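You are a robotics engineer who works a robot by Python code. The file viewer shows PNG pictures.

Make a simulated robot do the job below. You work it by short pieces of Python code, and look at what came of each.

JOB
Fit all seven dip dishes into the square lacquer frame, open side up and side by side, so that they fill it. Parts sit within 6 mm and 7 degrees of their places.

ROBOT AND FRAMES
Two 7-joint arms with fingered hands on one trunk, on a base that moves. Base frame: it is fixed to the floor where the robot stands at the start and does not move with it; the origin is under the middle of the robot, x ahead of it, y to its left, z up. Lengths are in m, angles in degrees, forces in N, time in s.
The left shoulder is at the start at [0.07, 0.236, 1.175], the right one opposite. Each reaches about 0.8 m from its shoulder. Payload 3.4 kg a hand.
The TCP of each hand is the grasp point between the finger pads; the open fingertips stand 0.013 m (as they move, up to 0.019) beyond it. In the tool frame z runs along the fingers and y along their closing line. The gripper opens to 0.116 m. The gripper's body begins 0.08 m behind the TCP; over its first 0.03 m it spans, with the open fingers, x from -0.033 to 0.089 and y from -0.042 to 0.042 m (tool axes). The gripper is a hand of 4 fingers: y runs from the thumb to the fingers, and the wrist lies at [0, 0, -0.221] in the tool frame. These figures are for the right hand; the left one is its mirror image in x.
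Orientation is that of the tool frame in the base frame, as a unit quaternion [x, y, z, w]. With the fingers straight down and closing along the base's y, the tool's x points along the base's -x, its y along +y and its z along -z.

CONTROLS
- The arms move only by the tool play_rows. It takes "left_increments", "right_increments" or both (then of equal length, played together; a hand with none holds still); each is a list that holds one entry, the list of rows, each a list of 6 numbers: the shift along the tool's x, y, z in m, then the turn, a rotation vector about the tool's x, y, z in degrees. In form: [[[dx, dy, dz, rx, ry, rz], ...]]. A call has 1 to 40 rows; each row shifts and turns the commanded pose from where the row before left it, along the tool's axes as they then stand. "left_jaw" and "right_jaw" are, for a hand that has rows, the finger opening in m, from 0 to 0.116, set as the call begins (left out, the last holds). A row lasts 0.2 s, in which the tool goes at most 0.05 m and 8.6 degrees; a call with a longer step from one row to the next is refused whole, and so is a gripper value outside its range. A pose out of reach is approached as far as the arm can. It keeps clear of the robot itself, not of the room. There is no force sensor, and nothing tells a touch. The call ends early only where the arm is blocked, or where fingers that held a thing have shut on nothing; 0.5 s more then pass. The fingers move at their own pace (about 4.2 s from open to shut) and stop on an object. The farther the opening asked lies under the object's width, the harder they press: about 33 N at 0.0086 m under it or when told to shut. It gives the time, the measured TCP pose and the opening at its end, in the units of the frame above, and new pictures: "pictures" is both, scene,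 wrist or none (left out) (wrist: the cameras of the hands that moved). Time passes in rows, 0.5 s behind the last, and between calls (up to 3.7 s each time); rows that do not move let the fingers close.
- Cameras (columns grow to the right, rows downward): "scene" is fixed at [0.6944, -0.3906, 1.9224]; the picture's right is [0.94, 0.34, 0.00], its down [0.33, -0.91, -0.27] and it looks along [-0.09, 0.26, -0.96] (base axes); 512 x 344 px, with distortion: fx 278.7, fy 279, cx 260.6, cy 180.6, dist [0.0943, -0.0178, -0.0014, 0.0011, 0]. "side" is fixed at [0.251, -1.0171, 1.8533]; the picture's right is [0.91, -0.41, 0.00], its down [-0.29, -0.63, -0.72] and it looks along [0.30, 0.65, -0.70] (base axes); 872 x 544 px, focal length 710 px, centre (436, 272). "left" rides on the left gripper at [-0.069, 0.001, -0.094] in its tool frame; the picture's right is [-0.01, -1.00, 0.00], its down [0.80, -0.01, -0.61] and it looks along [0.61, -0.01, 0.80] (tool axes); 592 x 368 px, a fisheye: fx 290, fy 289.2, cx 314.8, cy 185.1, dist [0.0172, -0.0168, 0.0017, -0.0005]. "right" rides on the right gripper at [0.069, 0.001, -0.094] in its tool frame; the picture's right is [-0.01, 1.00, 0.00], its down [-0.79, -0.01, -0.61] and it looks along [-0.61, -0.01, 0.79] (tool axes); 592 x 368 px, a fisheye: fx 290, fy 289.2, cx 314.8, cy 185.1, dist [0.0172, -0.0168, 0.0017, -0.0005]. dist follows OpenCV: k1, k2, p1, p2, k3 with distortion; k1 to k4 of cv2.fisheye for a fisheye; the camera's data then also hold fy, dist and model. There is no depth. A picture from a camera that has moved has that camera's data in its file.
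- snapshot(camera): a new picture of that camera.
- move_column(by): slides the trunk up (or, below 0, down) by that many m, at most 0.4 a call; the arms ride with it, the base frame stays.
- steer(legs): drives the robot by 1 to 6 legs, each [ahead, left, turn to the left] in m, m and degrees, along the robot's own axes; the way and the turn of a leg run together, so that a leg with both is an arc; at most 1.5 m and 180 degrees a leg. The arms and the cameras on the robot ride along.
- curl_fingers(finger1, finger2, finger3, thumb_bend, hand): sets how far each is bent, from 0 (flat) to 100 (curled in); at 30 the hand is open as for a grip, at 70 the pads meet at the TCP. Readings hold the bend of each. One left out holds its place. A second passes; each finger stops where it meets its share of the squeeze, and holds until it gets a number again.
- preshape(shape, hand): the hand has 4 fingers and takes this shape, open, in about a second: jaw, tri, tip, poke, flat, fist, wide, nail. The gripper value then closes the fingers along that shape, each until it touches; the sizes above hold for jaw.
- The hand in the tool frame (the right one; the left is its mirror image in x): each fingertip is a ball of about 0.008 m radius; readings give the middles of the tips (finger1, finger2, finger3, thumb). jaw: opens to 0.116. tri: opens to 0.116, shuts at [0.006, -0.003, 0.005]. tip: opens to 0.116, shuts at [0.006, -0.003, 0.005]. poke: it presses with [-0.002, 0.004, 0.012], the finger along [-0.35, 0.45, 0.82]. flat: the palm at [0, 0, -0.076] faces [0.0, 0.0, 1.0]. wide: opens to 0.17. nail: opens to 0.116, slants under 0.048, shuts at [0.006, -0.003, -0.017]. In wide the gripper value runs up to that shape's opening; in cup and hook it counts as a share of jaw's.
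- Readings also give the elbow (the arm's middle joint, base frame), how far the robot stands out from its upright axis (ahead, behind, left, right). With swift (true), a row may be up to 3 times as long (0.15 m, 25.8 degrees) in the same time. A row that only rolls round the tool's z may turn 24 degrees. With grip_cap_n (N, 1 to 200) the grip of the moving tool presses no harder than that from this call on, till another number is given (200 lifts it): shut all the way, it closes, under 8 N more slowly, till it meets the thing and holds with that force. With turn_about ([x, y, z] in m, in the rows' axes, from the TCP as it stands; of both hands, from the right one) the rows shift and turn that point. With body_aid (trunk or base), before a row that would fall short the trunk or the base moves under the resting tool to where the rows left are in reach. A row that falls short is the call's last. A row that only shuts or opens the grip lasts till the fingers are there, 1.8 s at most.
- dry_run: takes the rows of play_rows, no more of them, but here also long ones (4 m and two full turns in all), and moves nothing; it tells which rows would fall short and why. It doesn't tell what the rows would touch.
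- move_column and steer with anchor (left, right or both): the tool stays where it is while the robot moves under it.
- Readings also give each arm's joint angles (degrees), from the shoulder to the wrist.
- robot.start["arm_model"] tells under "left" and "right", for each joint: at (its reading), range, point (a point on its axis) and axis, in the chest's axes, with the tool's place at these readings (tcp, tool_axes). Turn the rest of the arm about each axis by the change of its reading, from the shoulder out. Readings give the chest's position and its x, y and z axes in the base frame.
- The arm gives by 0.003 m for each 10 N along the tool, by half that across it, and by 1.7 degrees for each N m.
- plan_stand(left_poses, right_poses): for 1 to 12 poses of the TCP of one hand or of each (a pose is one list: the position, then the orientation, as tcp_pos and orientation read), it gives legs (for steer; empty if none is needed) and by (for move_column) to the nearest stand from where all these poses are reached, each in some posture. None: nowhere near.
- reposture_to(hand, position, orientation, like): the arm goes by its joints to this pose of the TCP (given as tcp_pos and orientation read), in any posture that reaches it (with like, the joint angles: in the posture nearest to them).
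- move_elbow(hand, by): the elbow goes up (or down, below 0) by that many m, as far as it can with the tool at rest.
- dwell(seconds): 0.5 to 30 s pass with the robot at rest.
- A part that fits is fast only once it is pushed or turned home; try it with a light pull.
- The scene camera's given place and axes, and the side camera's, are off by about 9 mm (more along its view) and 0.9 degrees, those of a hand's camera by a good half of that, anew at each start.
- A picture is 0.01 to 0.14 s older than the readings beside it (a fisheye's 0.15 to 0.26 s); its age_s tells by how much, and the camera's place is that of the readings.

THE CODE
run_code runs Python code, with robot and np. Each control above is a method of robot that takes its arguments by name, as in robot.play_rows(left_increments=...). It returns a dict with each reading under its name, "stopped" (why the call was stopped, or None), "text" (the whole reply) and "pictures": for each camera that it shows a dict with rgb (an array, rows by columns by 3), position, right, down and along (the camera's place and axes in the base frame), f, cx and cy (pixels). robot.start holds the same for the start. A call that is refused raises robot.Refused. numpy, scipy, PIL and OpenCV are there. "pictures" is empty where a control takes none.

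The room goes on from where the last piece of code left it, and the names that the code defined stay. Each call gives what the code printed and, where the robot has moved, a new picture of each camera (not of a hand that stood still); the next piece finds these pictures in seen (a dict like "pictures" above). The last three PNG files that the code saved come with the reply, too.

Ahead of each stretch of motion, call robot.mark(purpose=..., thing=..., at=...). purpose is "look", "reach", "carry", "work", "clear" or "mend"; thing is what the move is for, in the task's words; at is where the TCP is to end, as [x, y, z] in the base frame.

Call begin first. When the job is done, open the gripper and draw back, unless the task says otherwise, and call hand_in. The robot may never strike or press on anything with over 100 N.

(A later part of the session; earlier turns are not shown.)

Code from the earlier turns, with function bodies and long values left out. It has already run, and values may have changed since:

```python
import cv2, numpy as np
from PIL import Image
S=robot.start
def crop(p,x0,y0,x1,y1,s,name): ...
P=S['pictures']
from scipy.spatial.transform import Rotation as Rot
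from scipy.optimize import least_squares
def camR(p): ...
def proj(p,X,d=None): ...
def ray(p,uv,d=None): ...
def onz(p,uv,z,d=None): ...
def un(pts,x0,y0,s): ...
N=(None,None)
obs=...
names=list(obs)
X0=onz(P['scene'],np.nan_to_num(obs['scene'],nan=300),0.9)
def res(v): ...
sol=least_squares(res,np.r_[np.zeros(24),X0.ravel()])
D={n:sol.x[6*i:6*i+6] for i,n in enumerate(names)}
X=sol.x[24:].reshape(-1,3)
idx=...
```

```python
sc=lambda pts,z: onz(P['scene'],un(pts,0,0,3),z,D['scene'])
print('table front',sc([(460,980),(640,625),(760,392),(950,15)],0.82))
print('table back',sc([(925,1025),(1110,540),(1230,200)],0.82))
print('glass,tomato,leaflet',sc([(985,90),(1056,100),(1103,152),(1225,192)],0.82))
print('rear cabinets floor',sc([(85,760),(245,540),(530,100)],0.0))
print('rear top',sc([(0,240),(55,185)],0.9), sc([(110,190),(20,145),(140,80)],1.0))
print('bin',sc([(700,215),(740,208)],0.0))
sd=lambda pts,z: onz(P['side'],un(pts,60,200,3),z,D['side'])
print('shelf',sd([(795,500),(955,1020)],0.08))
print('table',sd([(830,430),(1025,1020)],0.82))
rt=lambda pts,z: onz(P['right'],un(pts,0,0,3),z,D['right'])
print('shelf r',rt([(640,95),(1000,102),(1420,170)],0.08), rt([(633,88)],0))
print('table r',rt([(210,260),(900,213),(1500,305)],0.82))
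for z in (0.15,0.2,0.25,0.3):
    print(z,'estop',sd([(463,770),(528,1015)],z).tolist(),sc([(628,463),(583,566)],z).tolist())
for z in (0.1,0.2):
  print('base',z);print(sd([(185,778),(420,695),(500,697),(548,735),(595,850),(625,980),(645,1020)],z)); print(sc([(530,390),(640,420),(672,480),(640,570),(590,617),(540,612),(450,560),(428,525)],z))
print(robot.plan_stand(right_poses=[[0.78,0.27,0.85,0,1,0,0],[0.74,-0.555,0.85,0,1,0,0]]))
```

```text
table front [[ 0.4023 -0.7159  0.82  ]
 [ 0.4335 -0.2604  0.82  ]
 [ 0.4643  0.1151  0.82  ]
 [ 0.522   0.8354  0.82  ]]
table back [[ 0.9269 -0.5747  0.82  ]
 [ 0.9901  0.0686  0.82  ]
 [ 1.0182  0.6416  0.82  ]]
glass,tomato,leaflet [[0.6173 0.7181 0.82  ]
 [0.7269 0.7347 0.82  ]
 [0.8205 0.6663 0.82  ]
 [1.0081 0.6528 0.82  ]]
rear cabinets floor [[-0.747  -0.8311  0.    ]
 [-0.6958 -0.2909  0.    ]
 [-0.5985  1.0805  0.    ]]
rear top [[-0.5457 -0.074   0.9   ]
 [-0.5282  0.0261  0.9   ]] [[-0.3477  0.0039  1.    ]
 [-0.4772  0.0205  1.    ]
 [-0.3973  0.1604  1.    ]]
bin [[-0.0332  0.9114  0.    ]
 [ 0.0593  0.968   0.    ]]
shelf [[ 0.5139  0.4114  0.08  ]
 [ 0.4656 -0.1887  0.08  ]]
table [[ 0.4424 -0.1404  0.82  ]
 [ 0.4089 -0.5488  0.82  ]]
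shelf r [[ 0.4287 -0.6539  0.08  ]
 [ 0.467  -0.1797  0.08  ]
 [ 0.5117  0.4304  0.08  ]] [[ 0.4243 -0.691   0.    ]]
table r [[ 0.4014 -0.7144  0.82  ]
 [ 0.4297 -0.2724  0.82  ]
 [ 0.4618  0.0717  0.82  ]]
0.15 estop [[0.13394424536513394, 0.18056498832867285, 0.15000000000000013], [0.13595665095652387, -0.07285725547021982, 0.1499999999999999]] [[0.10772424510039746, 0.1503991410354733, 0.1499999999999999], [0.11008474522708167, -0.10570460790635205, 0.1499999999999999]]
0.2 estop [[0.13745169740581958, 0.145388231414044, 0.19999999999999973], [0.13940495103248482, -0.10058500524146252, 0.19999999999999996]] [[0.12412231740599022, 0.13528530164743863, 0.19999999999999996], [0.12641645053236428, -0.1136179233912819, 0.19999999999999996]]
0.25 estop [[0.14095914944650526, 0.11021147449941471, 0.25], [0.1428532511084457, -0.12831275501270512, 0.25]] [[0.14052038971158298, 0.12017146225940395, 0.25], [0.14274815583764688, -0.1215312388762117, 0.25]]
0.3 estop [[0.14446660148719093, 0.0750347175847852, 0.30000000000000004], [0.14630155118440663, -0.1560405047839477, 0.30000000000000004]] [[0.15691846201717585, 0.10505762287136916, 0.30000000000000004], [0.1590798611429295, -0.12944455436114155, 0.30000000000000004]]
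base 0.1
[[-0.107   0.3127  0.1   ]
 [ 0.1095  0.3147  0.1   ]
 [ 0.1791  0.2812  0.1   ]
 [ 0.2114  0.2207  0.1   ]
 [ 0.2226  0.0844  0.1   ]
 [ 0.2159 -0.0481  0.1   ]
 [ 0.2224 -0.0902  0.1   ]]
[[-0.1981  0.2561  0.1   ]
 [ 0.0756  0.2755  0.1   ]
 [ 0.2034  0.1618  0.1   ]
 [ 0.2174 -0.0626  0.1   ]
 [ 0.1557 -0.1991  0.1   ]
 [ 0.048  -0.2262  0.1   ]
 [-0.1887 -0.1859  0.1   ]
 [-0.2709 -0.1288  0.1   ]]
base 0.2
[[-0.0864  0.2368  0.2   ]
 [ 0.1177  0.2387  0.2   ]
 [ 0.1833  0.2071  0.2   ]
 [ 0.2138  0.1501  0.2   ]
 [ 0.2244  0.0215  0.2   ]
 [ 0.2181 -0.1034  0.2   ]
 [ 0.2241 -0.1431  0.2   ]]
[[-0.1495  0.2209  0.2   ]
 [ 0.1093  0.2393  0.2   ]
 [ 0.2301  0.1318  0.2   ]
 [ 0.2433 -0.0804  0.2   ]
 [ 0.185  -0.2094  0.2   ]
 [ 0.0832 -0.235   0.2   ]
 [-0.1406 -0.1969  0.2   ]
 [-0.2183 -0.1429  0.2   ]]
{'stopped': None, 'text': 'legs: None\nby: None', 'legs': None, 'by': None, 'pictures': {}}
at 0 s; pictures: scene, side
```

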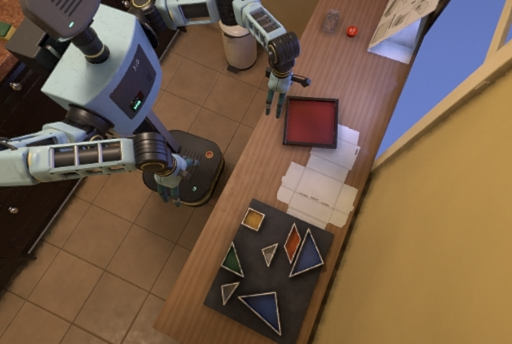

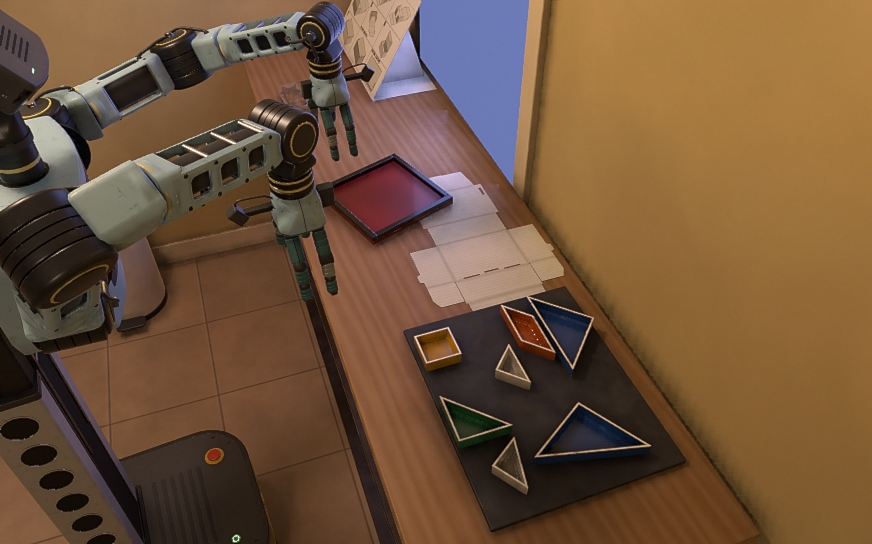

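```python
from scipy.ndimage import map_coordinates, gaussian_filter1d
def snap(cam,n=4):
    ps=[robot.snapshot(camera=cam)['pictures'][cam] for _ in range(n)]
    p=dict(ps[-1]); p['f32']=np.mean([q['rgb'].astype(np.float32) for q in ps],0); p['rgb']=np.clip(p['f32']+0.5,0,255).astype(np.uint8)
    p['spread']=np.std([q['position'] for q in ps],0); p['noise']=float(np.std(ps[0]['rgb'].astype(float)-ps[-1]['rgb'])); p['cam']=cam
    return p
V0={c:snap(c,6) for c in ('side','scene','right','left')}
for c,p in V0.items(): print(c,p['position'],p['spread'],p['noise'])
r=robot.snapshot(camera='right'); print(r['text'])
def inset(poly,g):
    poly=np.array(poly,float); n=len(poly); out=[]
    for i in range(n):
        a,b,c=poly[i-1],poly[i],poly[(i+1)%n]
        e1=(b-a)/np.linalg.norm(b-a); e2=(c-b)/np.linalg.norm(c-b)
        n1=np.array([-e1[1],e1[0]]); n2=np.array([-e2[1],e2[0]])
        out.append(b+g*(n1+n2)/(1+n1@n2))
    return np.array(out)
r2=np.sqrt(2)
# unit = a/4 ; CCW ; triangles: origin at incentre, apex toward +y ; edge0 = hypotenuse
def tri(h): 
    ri=h*(r2-1); return np.array([[-h,-ri],[h,-ri],[0,h-ri]])
SH={'L':tri(2),'M':tri(r2),'S':tri(1),'Q':np.array([[-1,-1],[1,-1],[1,1],[-1,1]])/r2,'P':np.array([[-1.5,-.5],[.5,-.5],[1.5,.5],[-.5,.5]])}
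KIND=dict(sq='Q',par='P',LA='L',LB='L',M='M',SA='S',SB='S')
def R2(a): return np.array([[np.cos(a),-np.sin(a)],[np.sin(a),np.cos(a)]])
def poly(kind,a,g,pose=None,z=None):
    q=inset(SH[kind]*a/4,g)
    if pose is not None: q=q@R2(pose[2]).T+pose[:2]
    if z is not None: q=np.c_[q,np.full(len(q),z)]
    return q
yaw0=dict(sq=-4.5,par=-95.6,LA=-4.7-90,LB=71.7-90,M=-139.5-90,SA=175.6-90,SB=164.5-90)
pose0={}
for k in KIND:
    q=poly(KIND[k],0.197,0.0012,np.array([0,0,np.radians(yaw0[k])]))
    pose0[k]=np.r_[X[list(idx[k])][:,:2].mean(0)-q.mean(0),np.radians(yaw0[k])]
def overlay(p,d,polys,box,s,name,pts=None,gain=1.0):
    x0,y0,x1,y1=box
    im=cv2.resize(np.clip(p['rgb'][y0:y1,x0:x1]*gain,0,255).astype(np.uint8),None,fx=s,fy=s,interpolation=cv2.INTER_CUBIC)
    for q in polys:
        col=(0,255,0)
        if isinstance(q,tuple): q,col=q
        for i in range(len(q)):
            L=q[i]+np.linspace(0,1,30)[:,None]*(q[(i+1)%len(q)]-q[i])
            uv=(proj(p,L,d)+0.5-[x0,y0])*s-0.5
            cv2.polylines(im,[np.round(uv*16).astype(np.int32)],False,col,1,cv2.LINE_AA,4)
    if pts is not None:
        for u in pts:
            u=(np.array(u)+0.5-[x0,y0])*s-0.5; cv2.circle(im,(int(round(u[0])),int(round(u[1]))),2,(255,0,0),-1)
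    Image.fromarray(im).save(name)
def subpk(g,i):
    if i<=0 or i>=len(g)-1: return float(i)
    den=g[i-1]-2*g[i]+g[i+1]
    return i+(0.5*(g[i-1]-g[i+1])/den if abs(den)>1e-9 else 0)
def rimpts(p,d,q,t=0.0035,search=3,step=0.005,endm=0.011,thr=8,mask=None,up=np.array([0,0,1.])):
    """q: rim centre line (3D polygon). returns list of (edge, s, uv, normal, width_m)"""
    I=p.get('f32',p['rgb']).astype(np.float32).min(2); H,W=I.shape; out=[]
    for e in range(len(q)):
        a,b=q[e],q[(e+1)%len(q)]; Ln=np.linalg.norm(b-a); dv=(b-a)/Ln; nv=np.cross(up,dv)
        for s in np.arange(endm,Ln-endm+1e-6,step)/Ln:
            c=a+s*(b-a); u=proj(p,[c,c+dv*0.001,c+nv*t],d); tt=u[1]-u[0]; tt/=np.linalg.norm(tt); n=np.array([-tt[1],tt[0]])
            w=abs((u[2]-u[0])@n); hw=max(w/2,1.0); R_=search+hw+2
            o=np.arange(-R_,R_+0.01,0.25); uv=u[0]+o[:,None]*n
            if not(2<u[0][0]<W-3 and 2<u[0][1]<H-3): continue
            pr=map_coordinates(I,[uv[:,1],uv[:,0]],order=1,mode='nearest'); g=gaussian_filter1d(pr,2.0,order=1)*4
            k=int(round(hw*4)); scv=np.minimum(g[:-2*k],-g[2*k:]); oc=o[k:-k]; scv[np.abs(oc)>search]=-1e9
            j=int(np.argmax(scv))
            if scv[j]<thr: continue
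            m=max(3,k//2); l0=max(j-m,0); i1=l0+int(np.argmax(g[l0:j+m+1])); l1=j+2*k-m; i2=l1+int(np.argmin(g[l1:j+2*k+m+1]))
            o1=o[0]+0.25*subpk(g,i1); o2=o[0]+0.25*subpk(-g,i2); uu=u[0]+n*(o1+o2)/2
            if not(hw+1<uu[0]<W-hw-2 and hw+1<uu[1]<H-hw-2): continue
            if mask is not None and mask[int(round(uu[1])),int(round(uu[0]))]: continue
            out.append((e,s,uu,n,(o2-o1)/w*t))
    return out
def edgeres(p,d,q,ob):
    if len(ob)==0: return np.zeros(0)
    e=np.array([o[0] for o in ob]); s=np.array([o[1] for o in ob]); uv=np.array([o[2] for o in ob]); n=np.array([o[3] for o in ob])
    dq=q[(e+1)%len(q)]-q[e]; c=q[e]+s[:,None]*dq
    u0=proj(p,c,d); tt=proj(p,c+dq*0.01,d)-u0; tt/=np.linalg.norm(tt,axis=1)[:,None]
    return (u0-uv)[:,1]*tt[:,0]-(u0-uv)[:,0]*tt[:,1]
G=dict(a=0.197,gc=0.003,zr=0.8575)
cams=['side','scene','right','left']; keys=list(KIND)
for it in range(2):
    OB={(c,k):rimpts(V0[c],D[c],poly(KIND[k],G['a'],G['gc'],pose0[k],G['zr']),search=2.0) for c in cams for k in keys if not(c=='left' and k!='sq')}
    def res(v):
        r=[]
        for i,c in enumerate(cams):
            d=v[6*i:6*i+6]; s=1 if c in('side','scene') else 0.55
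            r.append(d[:3]/(0.006*s)); r.append(d[3:]/(np.radians(0.55)*s))
            for j,k in enumerate(keys):
                if (c,k) in OB: r.append(edgeres(V0[c],d,poly(KIND[k],v[24],v[25],v[27+3*j:30+3*j],v[26]),OB[c,k])/0.3)
        return np.concatenate(r)
    sol=least_squares(res,np.r_[np.concatenate([D[c] for c in cams]),G['a'],G['gc'],G['zr'],np.concatenate([pose0[k] for k in keys])],loss='soft_l1',x_scale=0.001)
    v=sol.x; D={c:v[6*i:6*i+6] for i,c in enumerate(cams)}; G.update(a=v[24],gc=v[25],zr=v[26]); pose0={k:v[27+3*j:30+3*j] for j,k in enumerate(keys)}
print(G,np.std(sol.fun)*0.3,len(sol.fun))
for c in cams: print(c,D[c][:3],np.degrees(D[c][3:]))
for k in keys: print(k,pose0[k][:2],np.degrees(pose0[k][2]))
qs=[poly(KIND[k],G['a'],G['gc'],pose0[k],G['zr']) for k in keys]
overlay(V0['side'],D['side'],qs,(390,270,710,544),4,'a.png',[o[2] for k in keys for o in OB['side',k]])
crop(V0['right'],490,135,592,245,9,'b.png')
```

```text
side [ 0.251  -1.0171  1.8533] [0. 0. 0.] 1.0809154834315902
scene [ 0.6944 -0.3906  1.9224] [0. 0. 0.] 1.0854715757502535
right [ 0.3215 -0.2489  1.2478] [0. 0. 0.] 1.0855232503688608
left [0.6279 0.15   1.1823] [0. 0. 0.] 1.1142491588322596
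taken
{'a': np.float64(0.19828072942977673), 'gc': np.float64(0.0026576525564588247), 'zr': np.float64(0.8570909323298901)} 0.09818537941494346 1006
side [-0.0005 -0.0063  0.0006] [-0.0768  0.0152 -0.1029]
scene [ 0.0022 -0.0118 -0.0064] [-0.0312 -0.6526 -0.1067]
right [ 0.     -0.0024  0.0011] [ 0.275  -0.3057 -0.0097]
left [ 0.0035 -0.0006  0.0001] [-0.0535  0.136   0.0045]
sq [ 0.6018 -0.2521] -4.646888412109074
par [ 0.7713 -0.2842] -95.16580261664329
LA [ 0.8436 -0.3097] -94.26360850338378
LB [ 0.7496 -0.5196] -18.190899539069928
M [ 0.5795 -0.4262] -230.01492904406524
SA [ 0.6986 -0.3487] 85.79160428420866
SB [ 0.604 -0.52 ] 74.35587146861548
at 0 s; pictures: a.png, b.png
```

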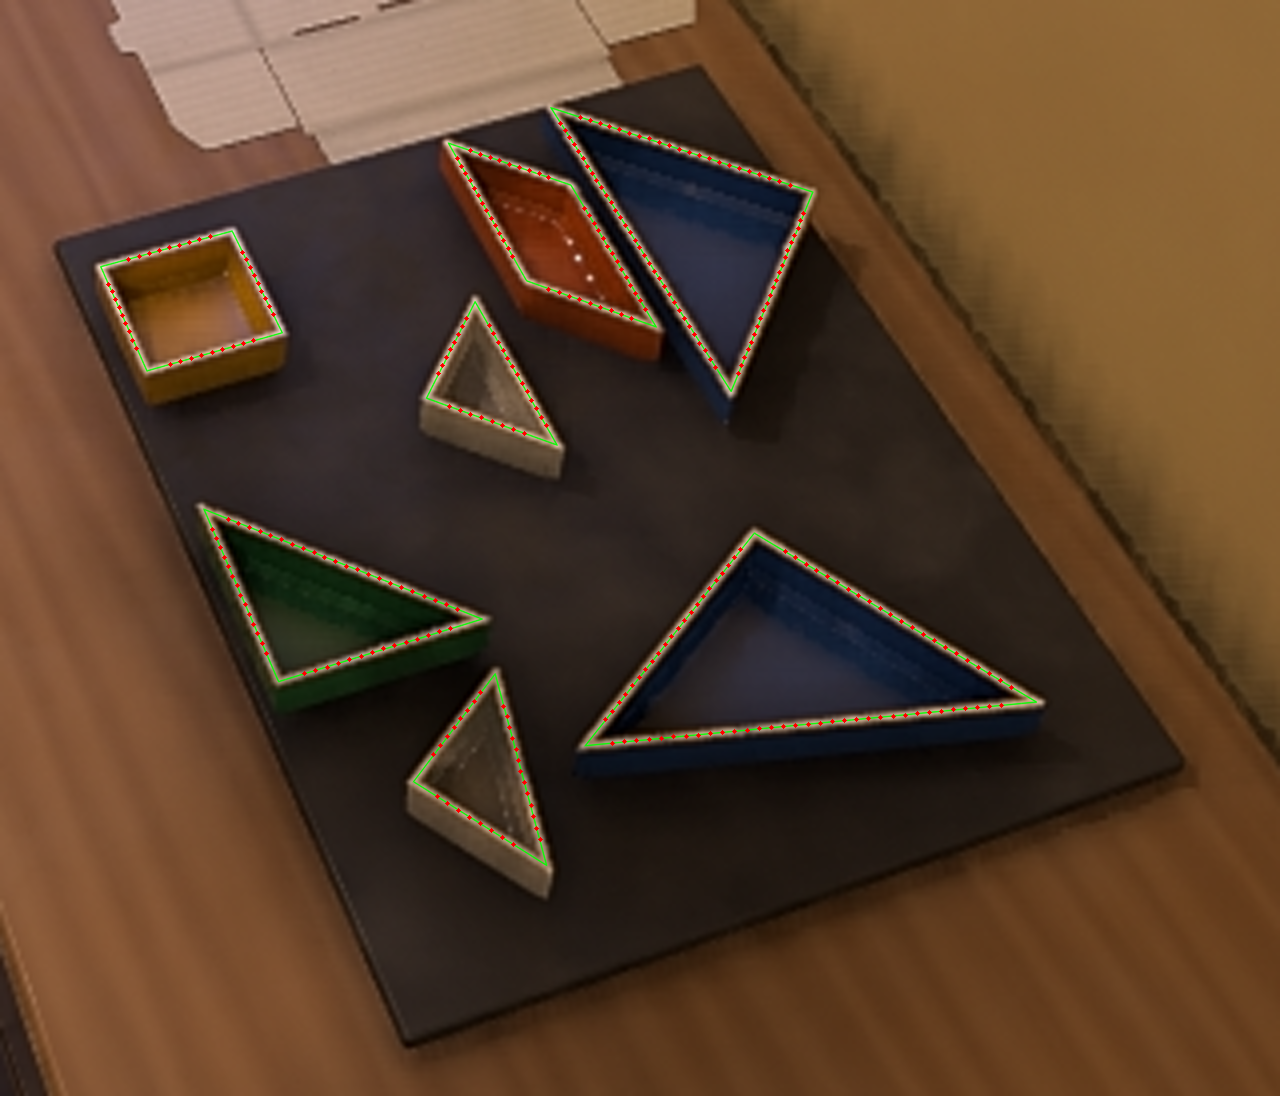

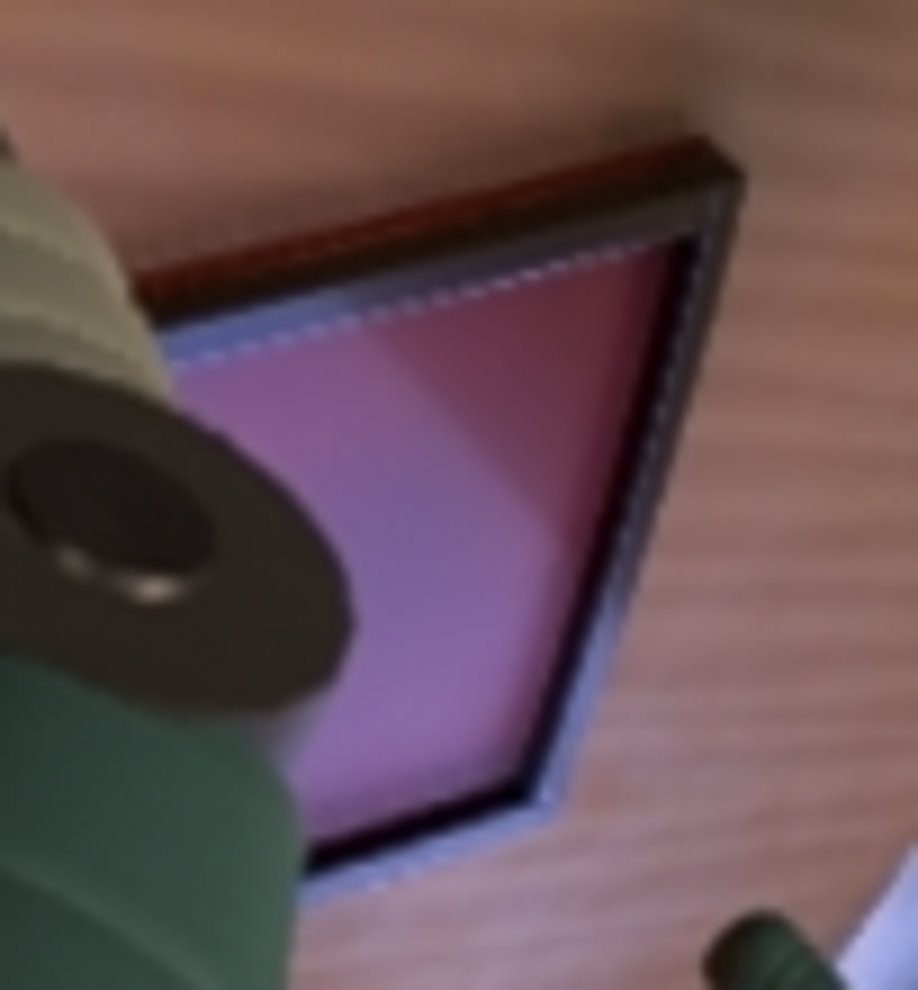

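```python
def fsq(F,h,z): 
    q=np.array([[-1,1],[1,1],[1,-1],[-1,-1]])*h@R2(F['yaw']).T+[F['x'],F['y']]
    return np.c_[q,np.full(4,z)]
# corners: 0 near-left,1 far-left,2 far-right,3 near-right
fo=[('side','ot',1,un([(377,94)],300,130,4)),('side','ot',2,un([(611,267)],300,130,4)),('side','ot',3,un([(298,432)],300,130,4)),
('side','ob',2,un([(610,292)],300,130,4)),('side','ob',3,un([(298,457)],300,130,4)),('side','it',2,un([(584,261)],300,130,4)),('side','it',3,un([(301,411)],300,130,4)),('side','ib',1,un([(375,122)],300,130,4)),('side','it',1,un([(374,106)],300,130,4)),
('scene','ot',0,un([(484,80)],190,80,5)),('scene','ot',1,un([(745,95)],190,80,5)),('scene','ob',2,un([(731,343)],190,80,5)),('scene','ob',3,un([(463,324)],190,80,5)),
('left','ot',0,un([(156,201)],130,0,3)),('left','ot',3,un([(694,47)],130,0,3)),('left','it',0,un([(168,165)],130,0,3)),('left','it',3,un([(661,22)],130,0,3)),
('right','ot',0,un([(745,175)],490,135,9)),('right','ob',0,un([(703,135)],490,135,9)),('right','it',0,un([(700,232)],490,135,9)),('right','it',1,un([(530,797)],490,135,9)),('right','ib',1,un([(515,777)],490,135,9)),('right','ot',1,un([(555,818)],490,135,9))]
FK_=['x','y','yaw','hi','ho','zt','zf','zb']
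def fpoly(F,k): return fsq(F,F['ho'] if k[0]=='o' else F['hi'],{'ot':F['zt'],'it':F['zt'],'ib':F['zf'],'ob':F['zb']}[k])
def res(v):
    r=[]; F=dict(zip(FK_,v[48:]))
    for i,c in enumerate(cams):
        d=v[6*i:6*i+6]; s=1 if c in('side','scene') else 0.55
        r.append(d[:3]/(0.006*s)); r.append(d[3:]/(np.radians(0.55)*s))
        for j,k in enumerate(keys):
            if (c,k) in OB: r.append(edgeres(V0[c],d,poly(KIND[k],v[24],v[25],v[27+3*j:30+3*j],v[26]),OB[c,k])/0.4)
        for cc,k,j,uv in fo:
            if cc==c: r.append((proj(V0[c],fpoly(F,k)[j],d)-uv).ravel()/0.4)
    return np.concatenate(r)
sol=least_squares(res,np.r_[v[:48],0.686,0.237,np.radians(15.5),0.102,0.114,0.84,0.83,0.82],loss='soft_l1',x_scale=0.001)
v=sol.x; D={c:v[6*i:6*i+6] for i,c in enumerate(cams)}; G.update(a=v[24],gc=v[25],zr=v[26]); pose0={k:v[27+3*j:30+3*j] for j,k in enumerate(keys)}; F=dict(zip(FK_,v[48:]))
print({k:round(float(x),4) for k,x in {**G,**F}.items()},np.degrees(F['yaw']))
for c in cams: print(c,D[c][:3],np.degrees(D[c][3:]))
for k in keys: print(k,pose0[k][:2],np.degrees(pose0[k][2]))
overlay(V0['side'],D['side'],[fpoly(F,k) for k in('ot','it','ib','ob')],(320,145,465,250),8,'a.png')
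overlay(V0['right'],D['right'],[poly(KIND[k],G['a'],0.0008,pose0[k],G['zr']-0.03) for k in keys],(180,140,350,290),7,'b.png')
```

```text
{'a': 0.1982, 'gc': 0.0027, 'zr': 0.8573, 'x': 0.6878, 'y': 0.2305, 'yaw': 0.258, 'hi': 0.1011, 'ho': 0.1125, 'zt': 0.8386, 'zf': 0.8282, 'zb': 0.8198} 14.780483593415662
side [-0.0002 -0.0068  0.0001] [-0.0946  0.0344  0.0047]
scene [ 0.0031 -0.0132 -0.0058] [-0.1446 -0.6696  0.0178]
right [ 0.0001 -0.0014  0.001 ] [ 0.3357 -0.356   0.1048]
left [ 0.0035 -0.0004  0.0011] [-0.0132  0.3026 -0.0542]
sq [ 0.6023 -0.2525] -4.713036741946526
par [ 0.7716 -0.2849] -95.28979312753373
LA [ 0.8438 -0.3106] -94.37046752130146
LB [ 0.7494 -0.5203] -18.3006006229039
M [ 0.5796 -0.4266] -230.13684156172448
SA [ 0.6989 -0.3493] 85.67854441204925
SB [ 0.6039 -0.5204] 74.27370967923747
at 0 s; pictures: a.png, b.png
```

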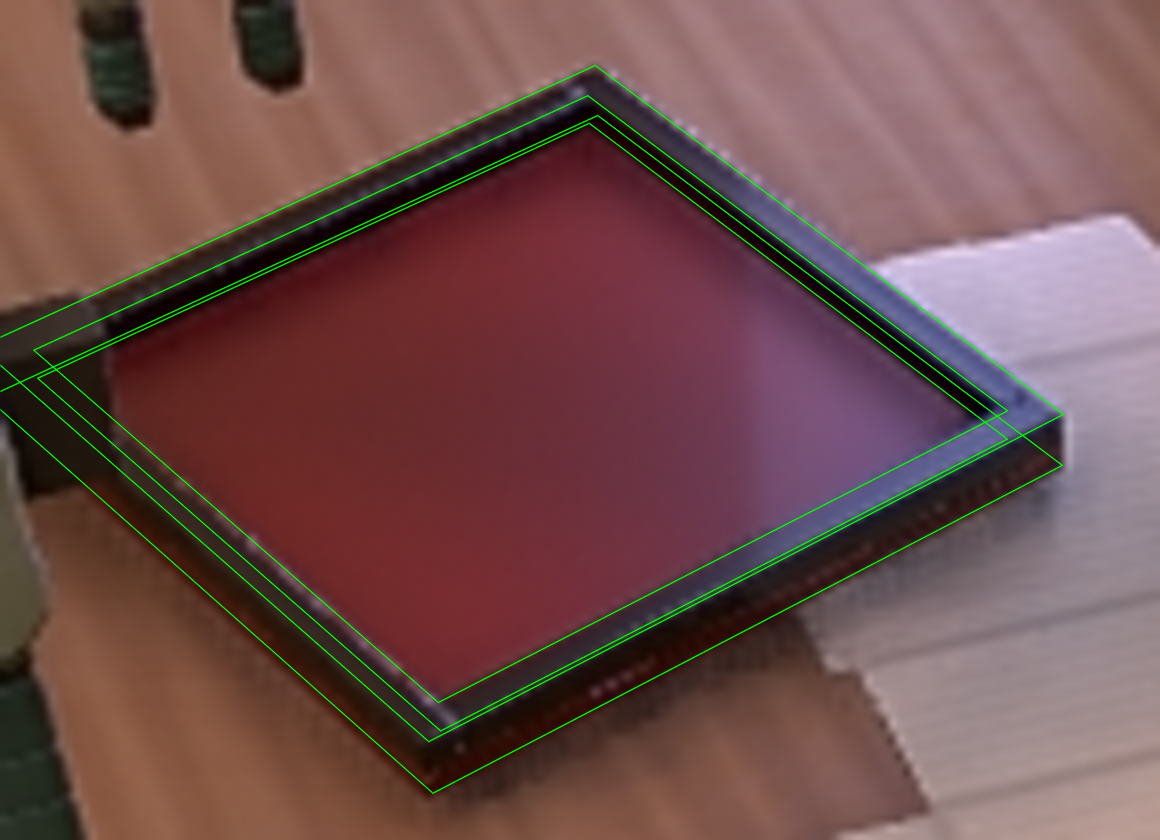

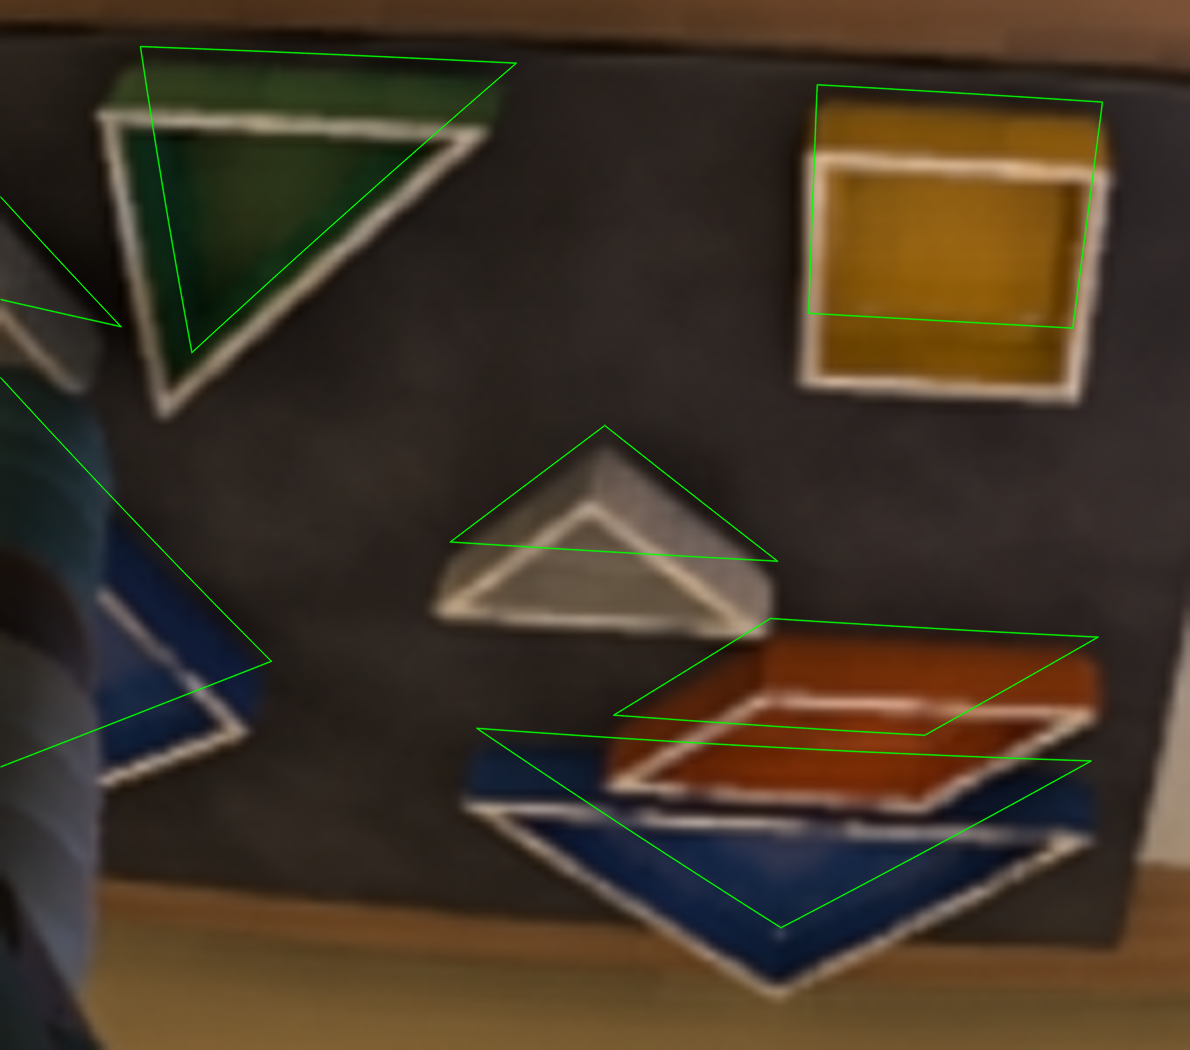

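```python
AM=S['arm_model']['right']
def fk(q):
    T=np.eye(4); pts=[]
    for i in range(7):
        p=np.array(AM['point'][i]); ax=np.array(AM['axis'][i]); ax=ax/np.linalg.norm(ax)
        pts.append(T[:3,:3]@p+T[:3,3])
        R=Rot.from_rotvec(ax*np.radians(q[i]-AM['at'][i])).as_matrix(); M=np.eye(4); M[:3,:3]=R; M[:3,3]=p-R@p; T=T@M
    return T[:3,:3]@np.array(AM['tcp'])+T[:3,3], T[:3,:3]@np.array(AM['tool_axes']).T, np.array(pts)
def Rdown(psi):
    c,s=np.cos(psi),np.sin(psi); return np.array([[c,s,0],[s,-c,0],[0,0,-1.]]).T
def comp(a,b): return np.r_[a[:2]+R2(a[2])@b[:2],a[2]+b[2]]
def inv2(a): return np.r_[-R2(-a[2])@a[:2],-a[2]]
rad=np.radians; deg=np.degrees
LAY=dict(L1=('L',.8284,2,-90),L2=('L',2,4-.8284,180),S1=('S',4-.4142,3,90),S2=('S',2,1.4142,0),Q=('Q',3,2,45),P=('P',1.5,.5,0),M=('M',4-.5858,.5858,-135))
def slot(n,phi,A=0.2005):
    k,x,y,w=LAY[n]; return comp(np.array([F['x'],F['y'],F['yaw']+rad(phi)]),np.array([(x-2)*A/4,(y-2)*A/4,rad(w)]))
def wallgrip(kind,e,dist):
    q=poly(kind,G['a'],G['gc']); a,b=q[e],q[(e+1)%len(q)]; L=np.linalg.norm(b-a); u=(b-a)/L
    if dist is None: dist=L/2
    if dist<0: dist+=L
    return np.r_[a+u*dist,np.arctan2(u[1],u[0])]
GR=dict(L1=wallgrip('L',2,0.042),L2=wallgrip('L',2,0.035),S1=np.array([0,-0.004,0]),S2=np.array([0,-0.004,0]),Q=wallgrip('Q',0,None),P=wallgrip('P',0,-0.034),M=wallgrip('M',2,0.036))
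def ikup(p,psi,stand,zc,sw=0):
    # elbow-up analytic seed, then numeric
    l=comp(inv2(stand),np.r_[p[:2],psi]); P_=np.array([l[0],l[1],p[2]-zc]); R=Rdown(l[2])
    sh=np.array(AM['point'][1]); w=P_+[0,0,0.2214]; d=np.linalg.norm(w-sh); l1=0.275;l2=0.305
    if d>l1+l2-0.002: return None,d
    u=(w-sh)/d; ca=(l1*l1+d*d-l2*l2)/(2*l1*d); upv=np.array([0,0,1.])-u*u[2]; upv/=np.linalg.norm(upv)
    upv=Rot.from_rotvec(u*rad(sw)).apply(upv)
    el=sh+l1*(u*ca+upv*np.sqrt(1-ca*ca))
    def f(q):
        t,Rq,pts=fk(q); return np.r_[t-P_,0.2*(Rq-R).ravel(),0.3*(pts[3]-el)]
    fa=deg(np.arctan2(*(w-el)[1::-1])); j7=(fa+270-deg(l[2])+180)%360-180
    s=least_squares(f,[-10,120,80,70,0,60,j7]); return s.x,d
stand=np.array([0.195,-0.17,rad(85.6)])
for phi in (-90,0,90,180):
    print('phi',phi)
    for pc,sl in [('SA','S1'),('SB','S2'),('SB','S1'),('SA','S2'),('LA','L1'),('LB','L2'),('LB','L1'),('LA','L2'),('sq','Q'),('par','P'),('M','M')]:
        g0=comp(pose0[pc],GR[sl]); g1=comp(slot(sl,phi),GR[sl])
        q0,d0=ikup(np.r_[g0[:2],0.85],g0[2],stand,1.1); q1,d1=ikup(np.r_[g1[:2],0.85],g1[2],stand,1.1)
        print(pc,sl,'turn %4.0f'%((deg(g1[2]-g0[2])+100)%360-100),'d %.3f %.3f'%(d0,d1),None if q0 is None else np.round(q0),None if q1 is None else np.round(q1))
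```

```text
phi -90
SA S1 turn  -71 d 0.353 0.431 [  30.  146.   45.  266. -180.   42.  144.] [-34. 152. -35.  96.   0.  41. -63.]
SB S2 turn  211 d 0.437 0.409 [-127.   23. -164.  289.  180.   53.  129.] [ 143.   18.  158.  102. -180.  322.  222.]
SB S1 turn  -59 d 0.437 0.431 [-127.   23. -164.  289.  180.   53.  129.] [-34. 152. -35.  96.   0.  41. -63.]
SA S2 turn  199 d 0.353 0.409 [  30.  146.   45.  266. -180.   42.  144.] [ 143.   18.  158.  102. -180.  322.  222.]
LA L1 turn  -71 d 0.465 0.479 [  17.  134. -113.   85.   -0.   47.  119.] [-47. 157. -20.  80.   0.  49. -95.]
LB L2 turn  123 d 0.472 0.443 [-320.  148.  572.   83.   -0.   48.   13.] [ 141.   25.  153.   92. -180.  317.  170.]
LB L1 turn  213 d 0.470 0.479 [-320.  149.  571.   83.   -0.   47.   12.] [-47. 157. -20.  80.   0.  49. -95.]
LA L2 turn  199 d 0.472 0.443 [  18.  133. -114.   83.   -0.   48.  119.] [ 141.   25.  153.   92. -180.  317.  170.]
sq Q turn  -26 d 0.234 0.373 [ 192.   14.   48.  144.    0.   18. -130.] [-29. 160. -32. 112.   0.  34. -12.]
par P turn   20 d 0.351 0.392 [-167.   30.   65.  117.  540.  329.  160.] [-36. 169. -15. 106.   0.  36.  53.]
M M turn   20 d 0.366 0.327 [-138.   20.  201.  270. -180.   44. -150.] [-384.  163.  326.  123.    0.   28.  -57.]
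phi 0
SA S1 turn   19 d 0.353 0.531 [  30.  146.   45.  266. -180.   42.  144.] [ -58.  151.  -17.   59.    0.   59. -142.]
SB S2 turn  -59 d 0.437 0.414 [-127.   23. -164.  289.  180.   53.  129.] [-35. 158. -28. 100.   0.  39. -54.]
SB S1 turn   31 d 0.437 0.531 [-127.   23. -164.  289.  180.   53.  129.] [ -58.  151.  -17.   59.    0.   59. -142.]
SA S2 turn  -71 d 0.353 0.414 [  30.  146.   45.  266. -180.   42.  144.] [-35. 158. -28. 100.   0.  39. -54.]
LA L1 turn   19 d 0.465 0.429 [  17.  134. -113.   85.   -0.   47.  119.] [ -40.  163.  -19.   96.    0.   41. -179.]
LB L2 turn  213 d 0.472 0.472 [-320.  148.  572.   83.   -0.   48.   13.] [-46. 157. -21.  83.   0.  48. -95.]
LB L1 turn  -57 d 0.470 0.429 [-320.  149.  571.   83.   -0.   47.   12.] [ -40.  163.  -19.   96.    0.   41. -179.]
LA L2 turn  -71 d 0.472 0.472 [  18.  133. -114.   83.   -0.   48.  119.] [-46. 157. -21.  83.   0.  48. -95.]
sq Q turn   64 d 0.234 0.480 [ 192.   14.   48.  144.    0.   18. -130.] [ 136.   29. -207.   80.   -0.   49. -103.]
par P turn  110 d 0.351 0.349 [-167.   30.   65.  117.  540.  329.  160.] [-206.   20.  145.  117.    0.   31.  -59.]
M M turn  110 d 0.366 0.483 [-138.   20.  201.  270. -180.   44. -150.] [ 138.   33.  149.   79. -360.   49. -154.]
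phi 90
SA S1 turn  109 d 0.353 0.459 [  30.  146.   45.  266. -180.   42.  144.] [-46. 166. -13.  87.   0.  46. 142.]
SB S2 turn   31 d 0.437 0.460 [-127.   23. -164.  289.  180.   53.  129.] [ -43.  156.  -24.   86.    0.   46. -143.]
SB S1 turn  121 d 0.437 0.459 [-127.   23. -164.  289.  180.   53.  129.] [-46. 166. -13.  87.   0.  46. 142.]
SA S2 turn   19 d 0.353 0.460 [  30.  146.   45.  266. -180.   42.  144.] [ -43.  156.  -24.   86.    0.   46. -143.]
LA L1 turn  109 d 0.465 0.390 [  17.  134. -113.   85.   -0.   47.  119.] [-33. 161. -27. 107.   0.  36.  83.]
LB L2 turn  -57 d 0.472 0.429 [-320.  148.  572.   83.   -0.   48.   13.] [-40. 162. -20.  96.   0.  41. 180.]
LB L1 turn   33 d 0.470 0.390 [-320.  149.  571.   83.   -0.   47.   12.] [-33. 161. -27. 107.   0.  36.  83.]
LA L2 turn   19 d 0.472 0.429 [  18.  133. -114.   83.   -0.   48.  119.] [-40. 162. -20.  96.   0.  41. 180.]
sq Q turn  154 d 0.234 0.500 [ 192.   14.   48.  144.    0.   18. -130.] [-52. 159. -16.  72.   0.  53. 179.]
par P turn  200 d 0.351 0.495 [-167.   30.   65.  117.  540.  329.  160.] [ 134.   33. -208.   74.   -0.   52. -151.]
M M turn  200 d 0.366 0.544 [-138.   20.  201.  270. -180.   44. -150.] [-63. 155. -12.  52.   0.  62. 133.]
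phi 180
SA S1 turn  199 d 0.353 0.339 [  30.  146.   45.  266. -180.   42.  144.] [-27. 166. -25. 120.   0.  29.  42.]
SB S2 turn  121 d 0.437 0.456 [-127.   23. -164.  289.  180.   53.  129.] [-44. 160. -20.  88.   0.  45. 133.]
SB S1 turn  211 d 0.437 0.339 [-127.   23. -164.  289.  180.   53.  129.] [-27. 166. -25. 120.   0.  29.  42.]
SA S2 turn  109 d 0.353 0.456 [  30.  146.   45.  266. -180.   42.  144.] [-44. 160. -20.  88.   0.  45. 133.]
LA L1 turn  199 d 0.465 0.444 [  17.  134. -113.   85.   -0.   47.  119.] [ 141.   25.  152.   92. -180.  317.  169.]
LB L2 turn   33 d 0.472 0.397 [-320.  148.  572.   83.   -0.   48.   13.] [-34. 161. -26. 105.   0.  37.  84.]
LB L1 turn  123 d 0.470 0.444 [-320.  149.  571.   83.   -0.   47.   12.] [ 141.   25.  152.   92. -180.  317.  169.]
LA L2 turn  109 d 0.472 0.397 [  18.  133. -114.   83.   -0.   48.  119.] [-34. 161. -26. 105.   0.  37.  84.]
sq Q turn  244 d 0.234 0.398 [ 192.   14.   48.  144.    0.   18. -130.] [ 144.   13. -198.  105.   -0.   37.   94.]
par P turn  -70 d 0.351 0.526 [-167.   30.   65.  117.  540.  329.  160.] [-58. 158. -13.  61.   0.  58. 135.]
M M turn  -70 d 0.366 0.413 [-138.   20.  201.  270. -180.   44. -150.] [-40. 170. -12. 101.   0.  39.  55.]
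at 0 s; pictures: none, as the robot has not moved
```

```python
def rows_from(p0,R0,way):
    rows=[]; p=np.array(p0,float); R=R0
    for q,Rq in way:
        rows.append(np.r_[R.T@(np.array(q)-p),deg(Rot.from_matrix(R.T@Rq).as_rotvec())].tolist()); p=np.array(q,float); R=Rq
    return rows
def sim(stand,dz,pts):
    way=[]
    for x,y,z,psi in pts:
        l=comp(inv2(stand),np.array([x,y,psi])); way.append(([l[0],l[1],z-dz],Rdown(l[2])))
    return robot.dry_run(right_increments=[rows_from(S['right_tcp_pos'],Rot.from_quat(S['right_orientation']).as_matrix(),way)])
pts=[(0.6,0.1,1.05,rad(-100)),(0.7,-0.35,0.95,rad(-150)),(0.7,-0.35,0.85,rad(-150)),(0.7,-0.35,0.92,rad(-150)),(0.75,0.16,0.92,rad(-30)),(0.75,0.16,0.85,rad(-30)),(0.75,0.16,0.92,rad(-30)),(0.604,-0.52,0.92,rad(-150)),(0.604,-0.52,0.85,rad(-150)),(0.604,-0.52,0.92,rad(-150)),(0.72,-0.15,0.92,rad(-90)),(0.66,0.22,0.92,rad(-30)),(0.66,0.22,0.85,rad(-30)),(0.66,0.22,0.92,rad(-30)),(0.87,-0.28,0.92,rad(-120)),(0.87,-0.28,0.85,rad(-120)),(0.71,0.27,0.92,rad(-30)),(0.71,0.27,0.85,rad(-30)),(0.71,0.27,0.92,rad(-30)),(0.635,-0.255,0.92,rad(-120)),(0.635,-0.255,0.85,rad(-120)),(0.7,-0.1,0.92,rad(-90)),(0.58,0.24,0.92,rad(-30)),(0.58,0.24,0.85,rad(-30))]
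for st in ([0.195,-0.17,rad(85.6)],[0.17,-0.17,rad(80)],[0.15,-0.1,rad(65)]):
    for dz in (0,-0.1):
        print(st,dz); print(sim(np.array(st),dz,pts)['text'])
```

```text
[0.195, -0.17, np.float64(1.494001839707146)] 0
Traceback (most recent call last):
  File "code9", line 15, in <module>
    print(st,dz); print(sim(np.array(st),dz,pts)['text'])
                        ~~~^^^^^^^^^^^^^^^^^^^^^
  File "code9", line 11, in sim
    return robot.dry_run(right_increments=[rows_from(S['right_tcp_pos'],Rot.from_quat(S['right_orientation']).as_matrix(),way)])
           ~~~~~~~~~~~~~^^^^^^^^^^^^^^^^^^^^^^^^^^^^^^^^^^^^^^^^^^^^^^^^^^^^^^^^^^^^^^^^^^^^^^^^^^^^^^^^^^^^^^^^^^^^^^^^^^^^^^^^
Refused: row 17 goes too far
at 0 s; pictures: scene, side
```

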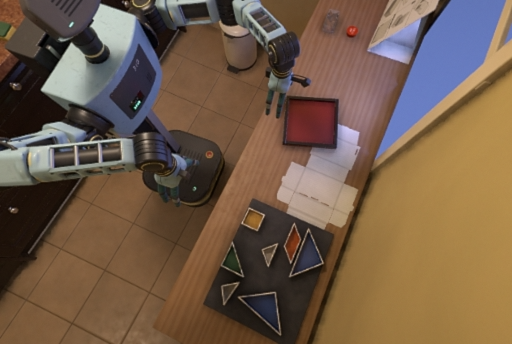

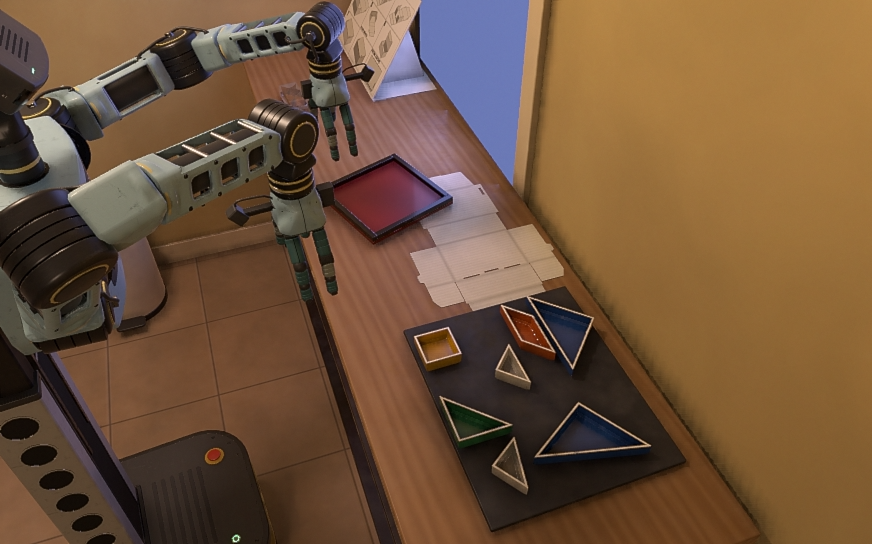

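```python
for st in ([0.195,-0.17,rad(85.6)],[0.17,-0.17,rad(80)],[0.15,-0.1,rad(65)]):
    for dz in (0,-0.1):
        print(st,dz)
        for pp in (pts[:13],pts[:1]+pts[14:]):
            print('   ',sim(np.array(st),dz,pp)['text'])
```

```text
[0.195, -0.17, np.float64(1.494001839707146)] 0
    right hand would fall short: row 2, 3, 4, 5, 8, 9, 10, 11, 12 (row 2: joint 4 at its end (1 is at the shoulder); short by 0.367 m and 39.0 degrees; another posture of the arm reaches the last pose; with body_aid the robot looks for a place from which the rows are in reach)
right fingertips at the last pose, as now bent (base frame): [[0.356, -0.422, 0.846], [0.373, -0.388, 0.846], [0.492, -0.445, 0.846], [0.476, -0.479, 0.846]]
    right hand would fall short: row 7, 8 (row 7: joint 4, 6 at its end (1 is at the shoulder); short by 0.194 m and 33.0 degrees; another posture of the arm reaches the last pose; with body_aid the robot looks for a place from which the rows are in reach)
right fingertips at the last pose, as now bent (base frame): [[0.37, -0.341, 0.846], [0.387, -0.306, 0.846], [0.506, -0.363, 0.846], [0.489, -0.398, 0.846]]
[0.195, -0.17, np.float64(1.494001839707146)] -0.1
    right hand would fall short: row 2, 3, 4, 5, 8, 9, 10, 11, 12 (row 2: joint 2, 6 at its end (1 is at the shoulder); short by 0.283 m and 30.0 degrees; another posture of the arm reaches the last pose; with body_aid the robot looks for a place from which the rows are in reach)
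right fingertips at the last pose, as now bent (base frame): [[0.356, -0.422, 0.946], [0.373, -0.388, 0.946], [0.492, -0.445, 0.946], [0.475, -0.479, 0.946]]
    right hand would fall short: row 2, 3, 4, 7, 8, 9 (row 2: joint 2, 6 at its end (1 is at the shoulder); short by 0.189 m and 8.0 degrees; another posture of the arm reaches the last pose; with body_aid the robot looks for a place from which the rows are in reach)
right fingertips at the last pose, as now bent (base frame): [[0.37, -0.34, 0.946], [0.386, -0.306, 0.946], [0.506, -0.363, 0.946], [0.489, -0.397, 0.946]]
[0.17, -0.17, np.float64(1.3962634015954636)] 0
    right hand would fall short: row 2, 3, 4, 5, 8, 9, 10, 11 (row 2: joint 2, 4, 6 at its end (1 is at the shoulder); short by 0.256 m and 27.0 degrees; another posture of the arm reaches the last pose; with body_aid the robot looks for a place from which the rows are in reach)
right fingertips at the last pose, as now bent (base frame): [[0.4, -0.41, 0.846], [0.413, -0.374, 0.846], [0.537, -0.419, 0.847], [0.524, -0.455, 0.847]]
    right hand would fall short: row 7, 8, 9 (row 7: joint 2 at its end (1 is at the shoulder); short by 0.155 m and 27.0 degrees; another posture of the arm reaches the last pose; with body_aid the robot looks for a place from which the rows are in reach)
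right fingertips at the last pose, as now bent (base frame): [[0.406, -0.327, 0.846], [0.419, -0.292, 0.846], [0.543, -0.337, 0.846], [0.53, -0.372, 0.846]]
[0.17, -0.17, np.float64(1.3962634015954636)] -0.1
    right hand would fall short: row 2, 3, 4, 5, 8, 9, 10, 11 (row 2: joint 2, 6 at its end (1 is at the shoulder); short by 0.227 m and 24.0 degrees; another posture of the arm reaches the last pose; with body_aid the robot looks for a place from which the rows are in reach)
right fingertips at the last pose, as now bent (base frame): [[0.4, -0.41, 0.946], [0.413, -0.374, 0.946], [0.537, -0.419, 0.947], [0.524, -0.455, 0.947]]
    right hand would fall short: row 7, 8, 9 (row 7: joint 2, 6 at its end (1 is at the shoulder); short by 0.139 m and 23.0 degrees; another posture of the arm reaches the last pose; with body_aid the robot looks for a place from which the rows are in reach)
right fingertips at the last pose, as now bent (base frame): [[0.406, -0.327, 0.946], [0.419, -0.292, 0.946], [0.543, -0.337, 0.946], [0.53, -0.372, 0.946]]
[0.15, -0.1, np.float64(1.1344640137963142)] 0
    every row is in reach
right fingertips at the last pose, as now bent (base frame): [[0.438, -0.34, 0.846], [0.441, -0.302, 0.846], [0.573, -0.313, 0.846], [0.569, -0.351, 0.847]]
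    right hand would fall short: row 7, 8 (row 7: joint 2 at its end (1 is at the shoulder); short by 0.09 m and 15.0 degrees; another posture of the arm reaches the last pose; with body_aid the robot looks for a place from which the rows are in reach)
right fingertips at the last pose, as now bent (base frame): [[0.422, -0.259, 0.846], [0.425, -0.221, 0.846], [0.557, -0.232, 0.846], [0.554, -0.27, 0.846]]
[0.15, -0.1, np.float64(1.1344640137963142)] -0.1
    right hand would fall short: row 2, 3, 4, 5, 8, 9, 10, 11 (row 2: joint 2, 6 at its end (1 is at the shoulder); short by 0.124 m and 13.0 degrees; another posture of the arm reaches the last pose; with body_aid the robot looks for a place from which the rows are in reach)
right fingertips at the last pose, as now bent (base frame): [[0.438, -0.34, 0.946], [0.441, -0.302, 0.946], [0.572, -0.313, 0.946], [0.569, -0.351, 0.947]]
    right hand would fall short: row 7, 8, 9 (row 7: joint 2, 6 at its end (1 is at the shoulder); short by 0.07 m and 12.0 degrees; another posture of the arm reaches the last pose; with body_aid the robot looks for a place from which the rows are in reach)
right fingertips at the last pose, as now bent (base frame): [[0.422, -0.259, 0.946], [0.425, -0.221, 0.946], [0.557, -0.232, 0.946], [0.553, -0.27, 0.946]]
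at 0 s; pictures: scene, side
```

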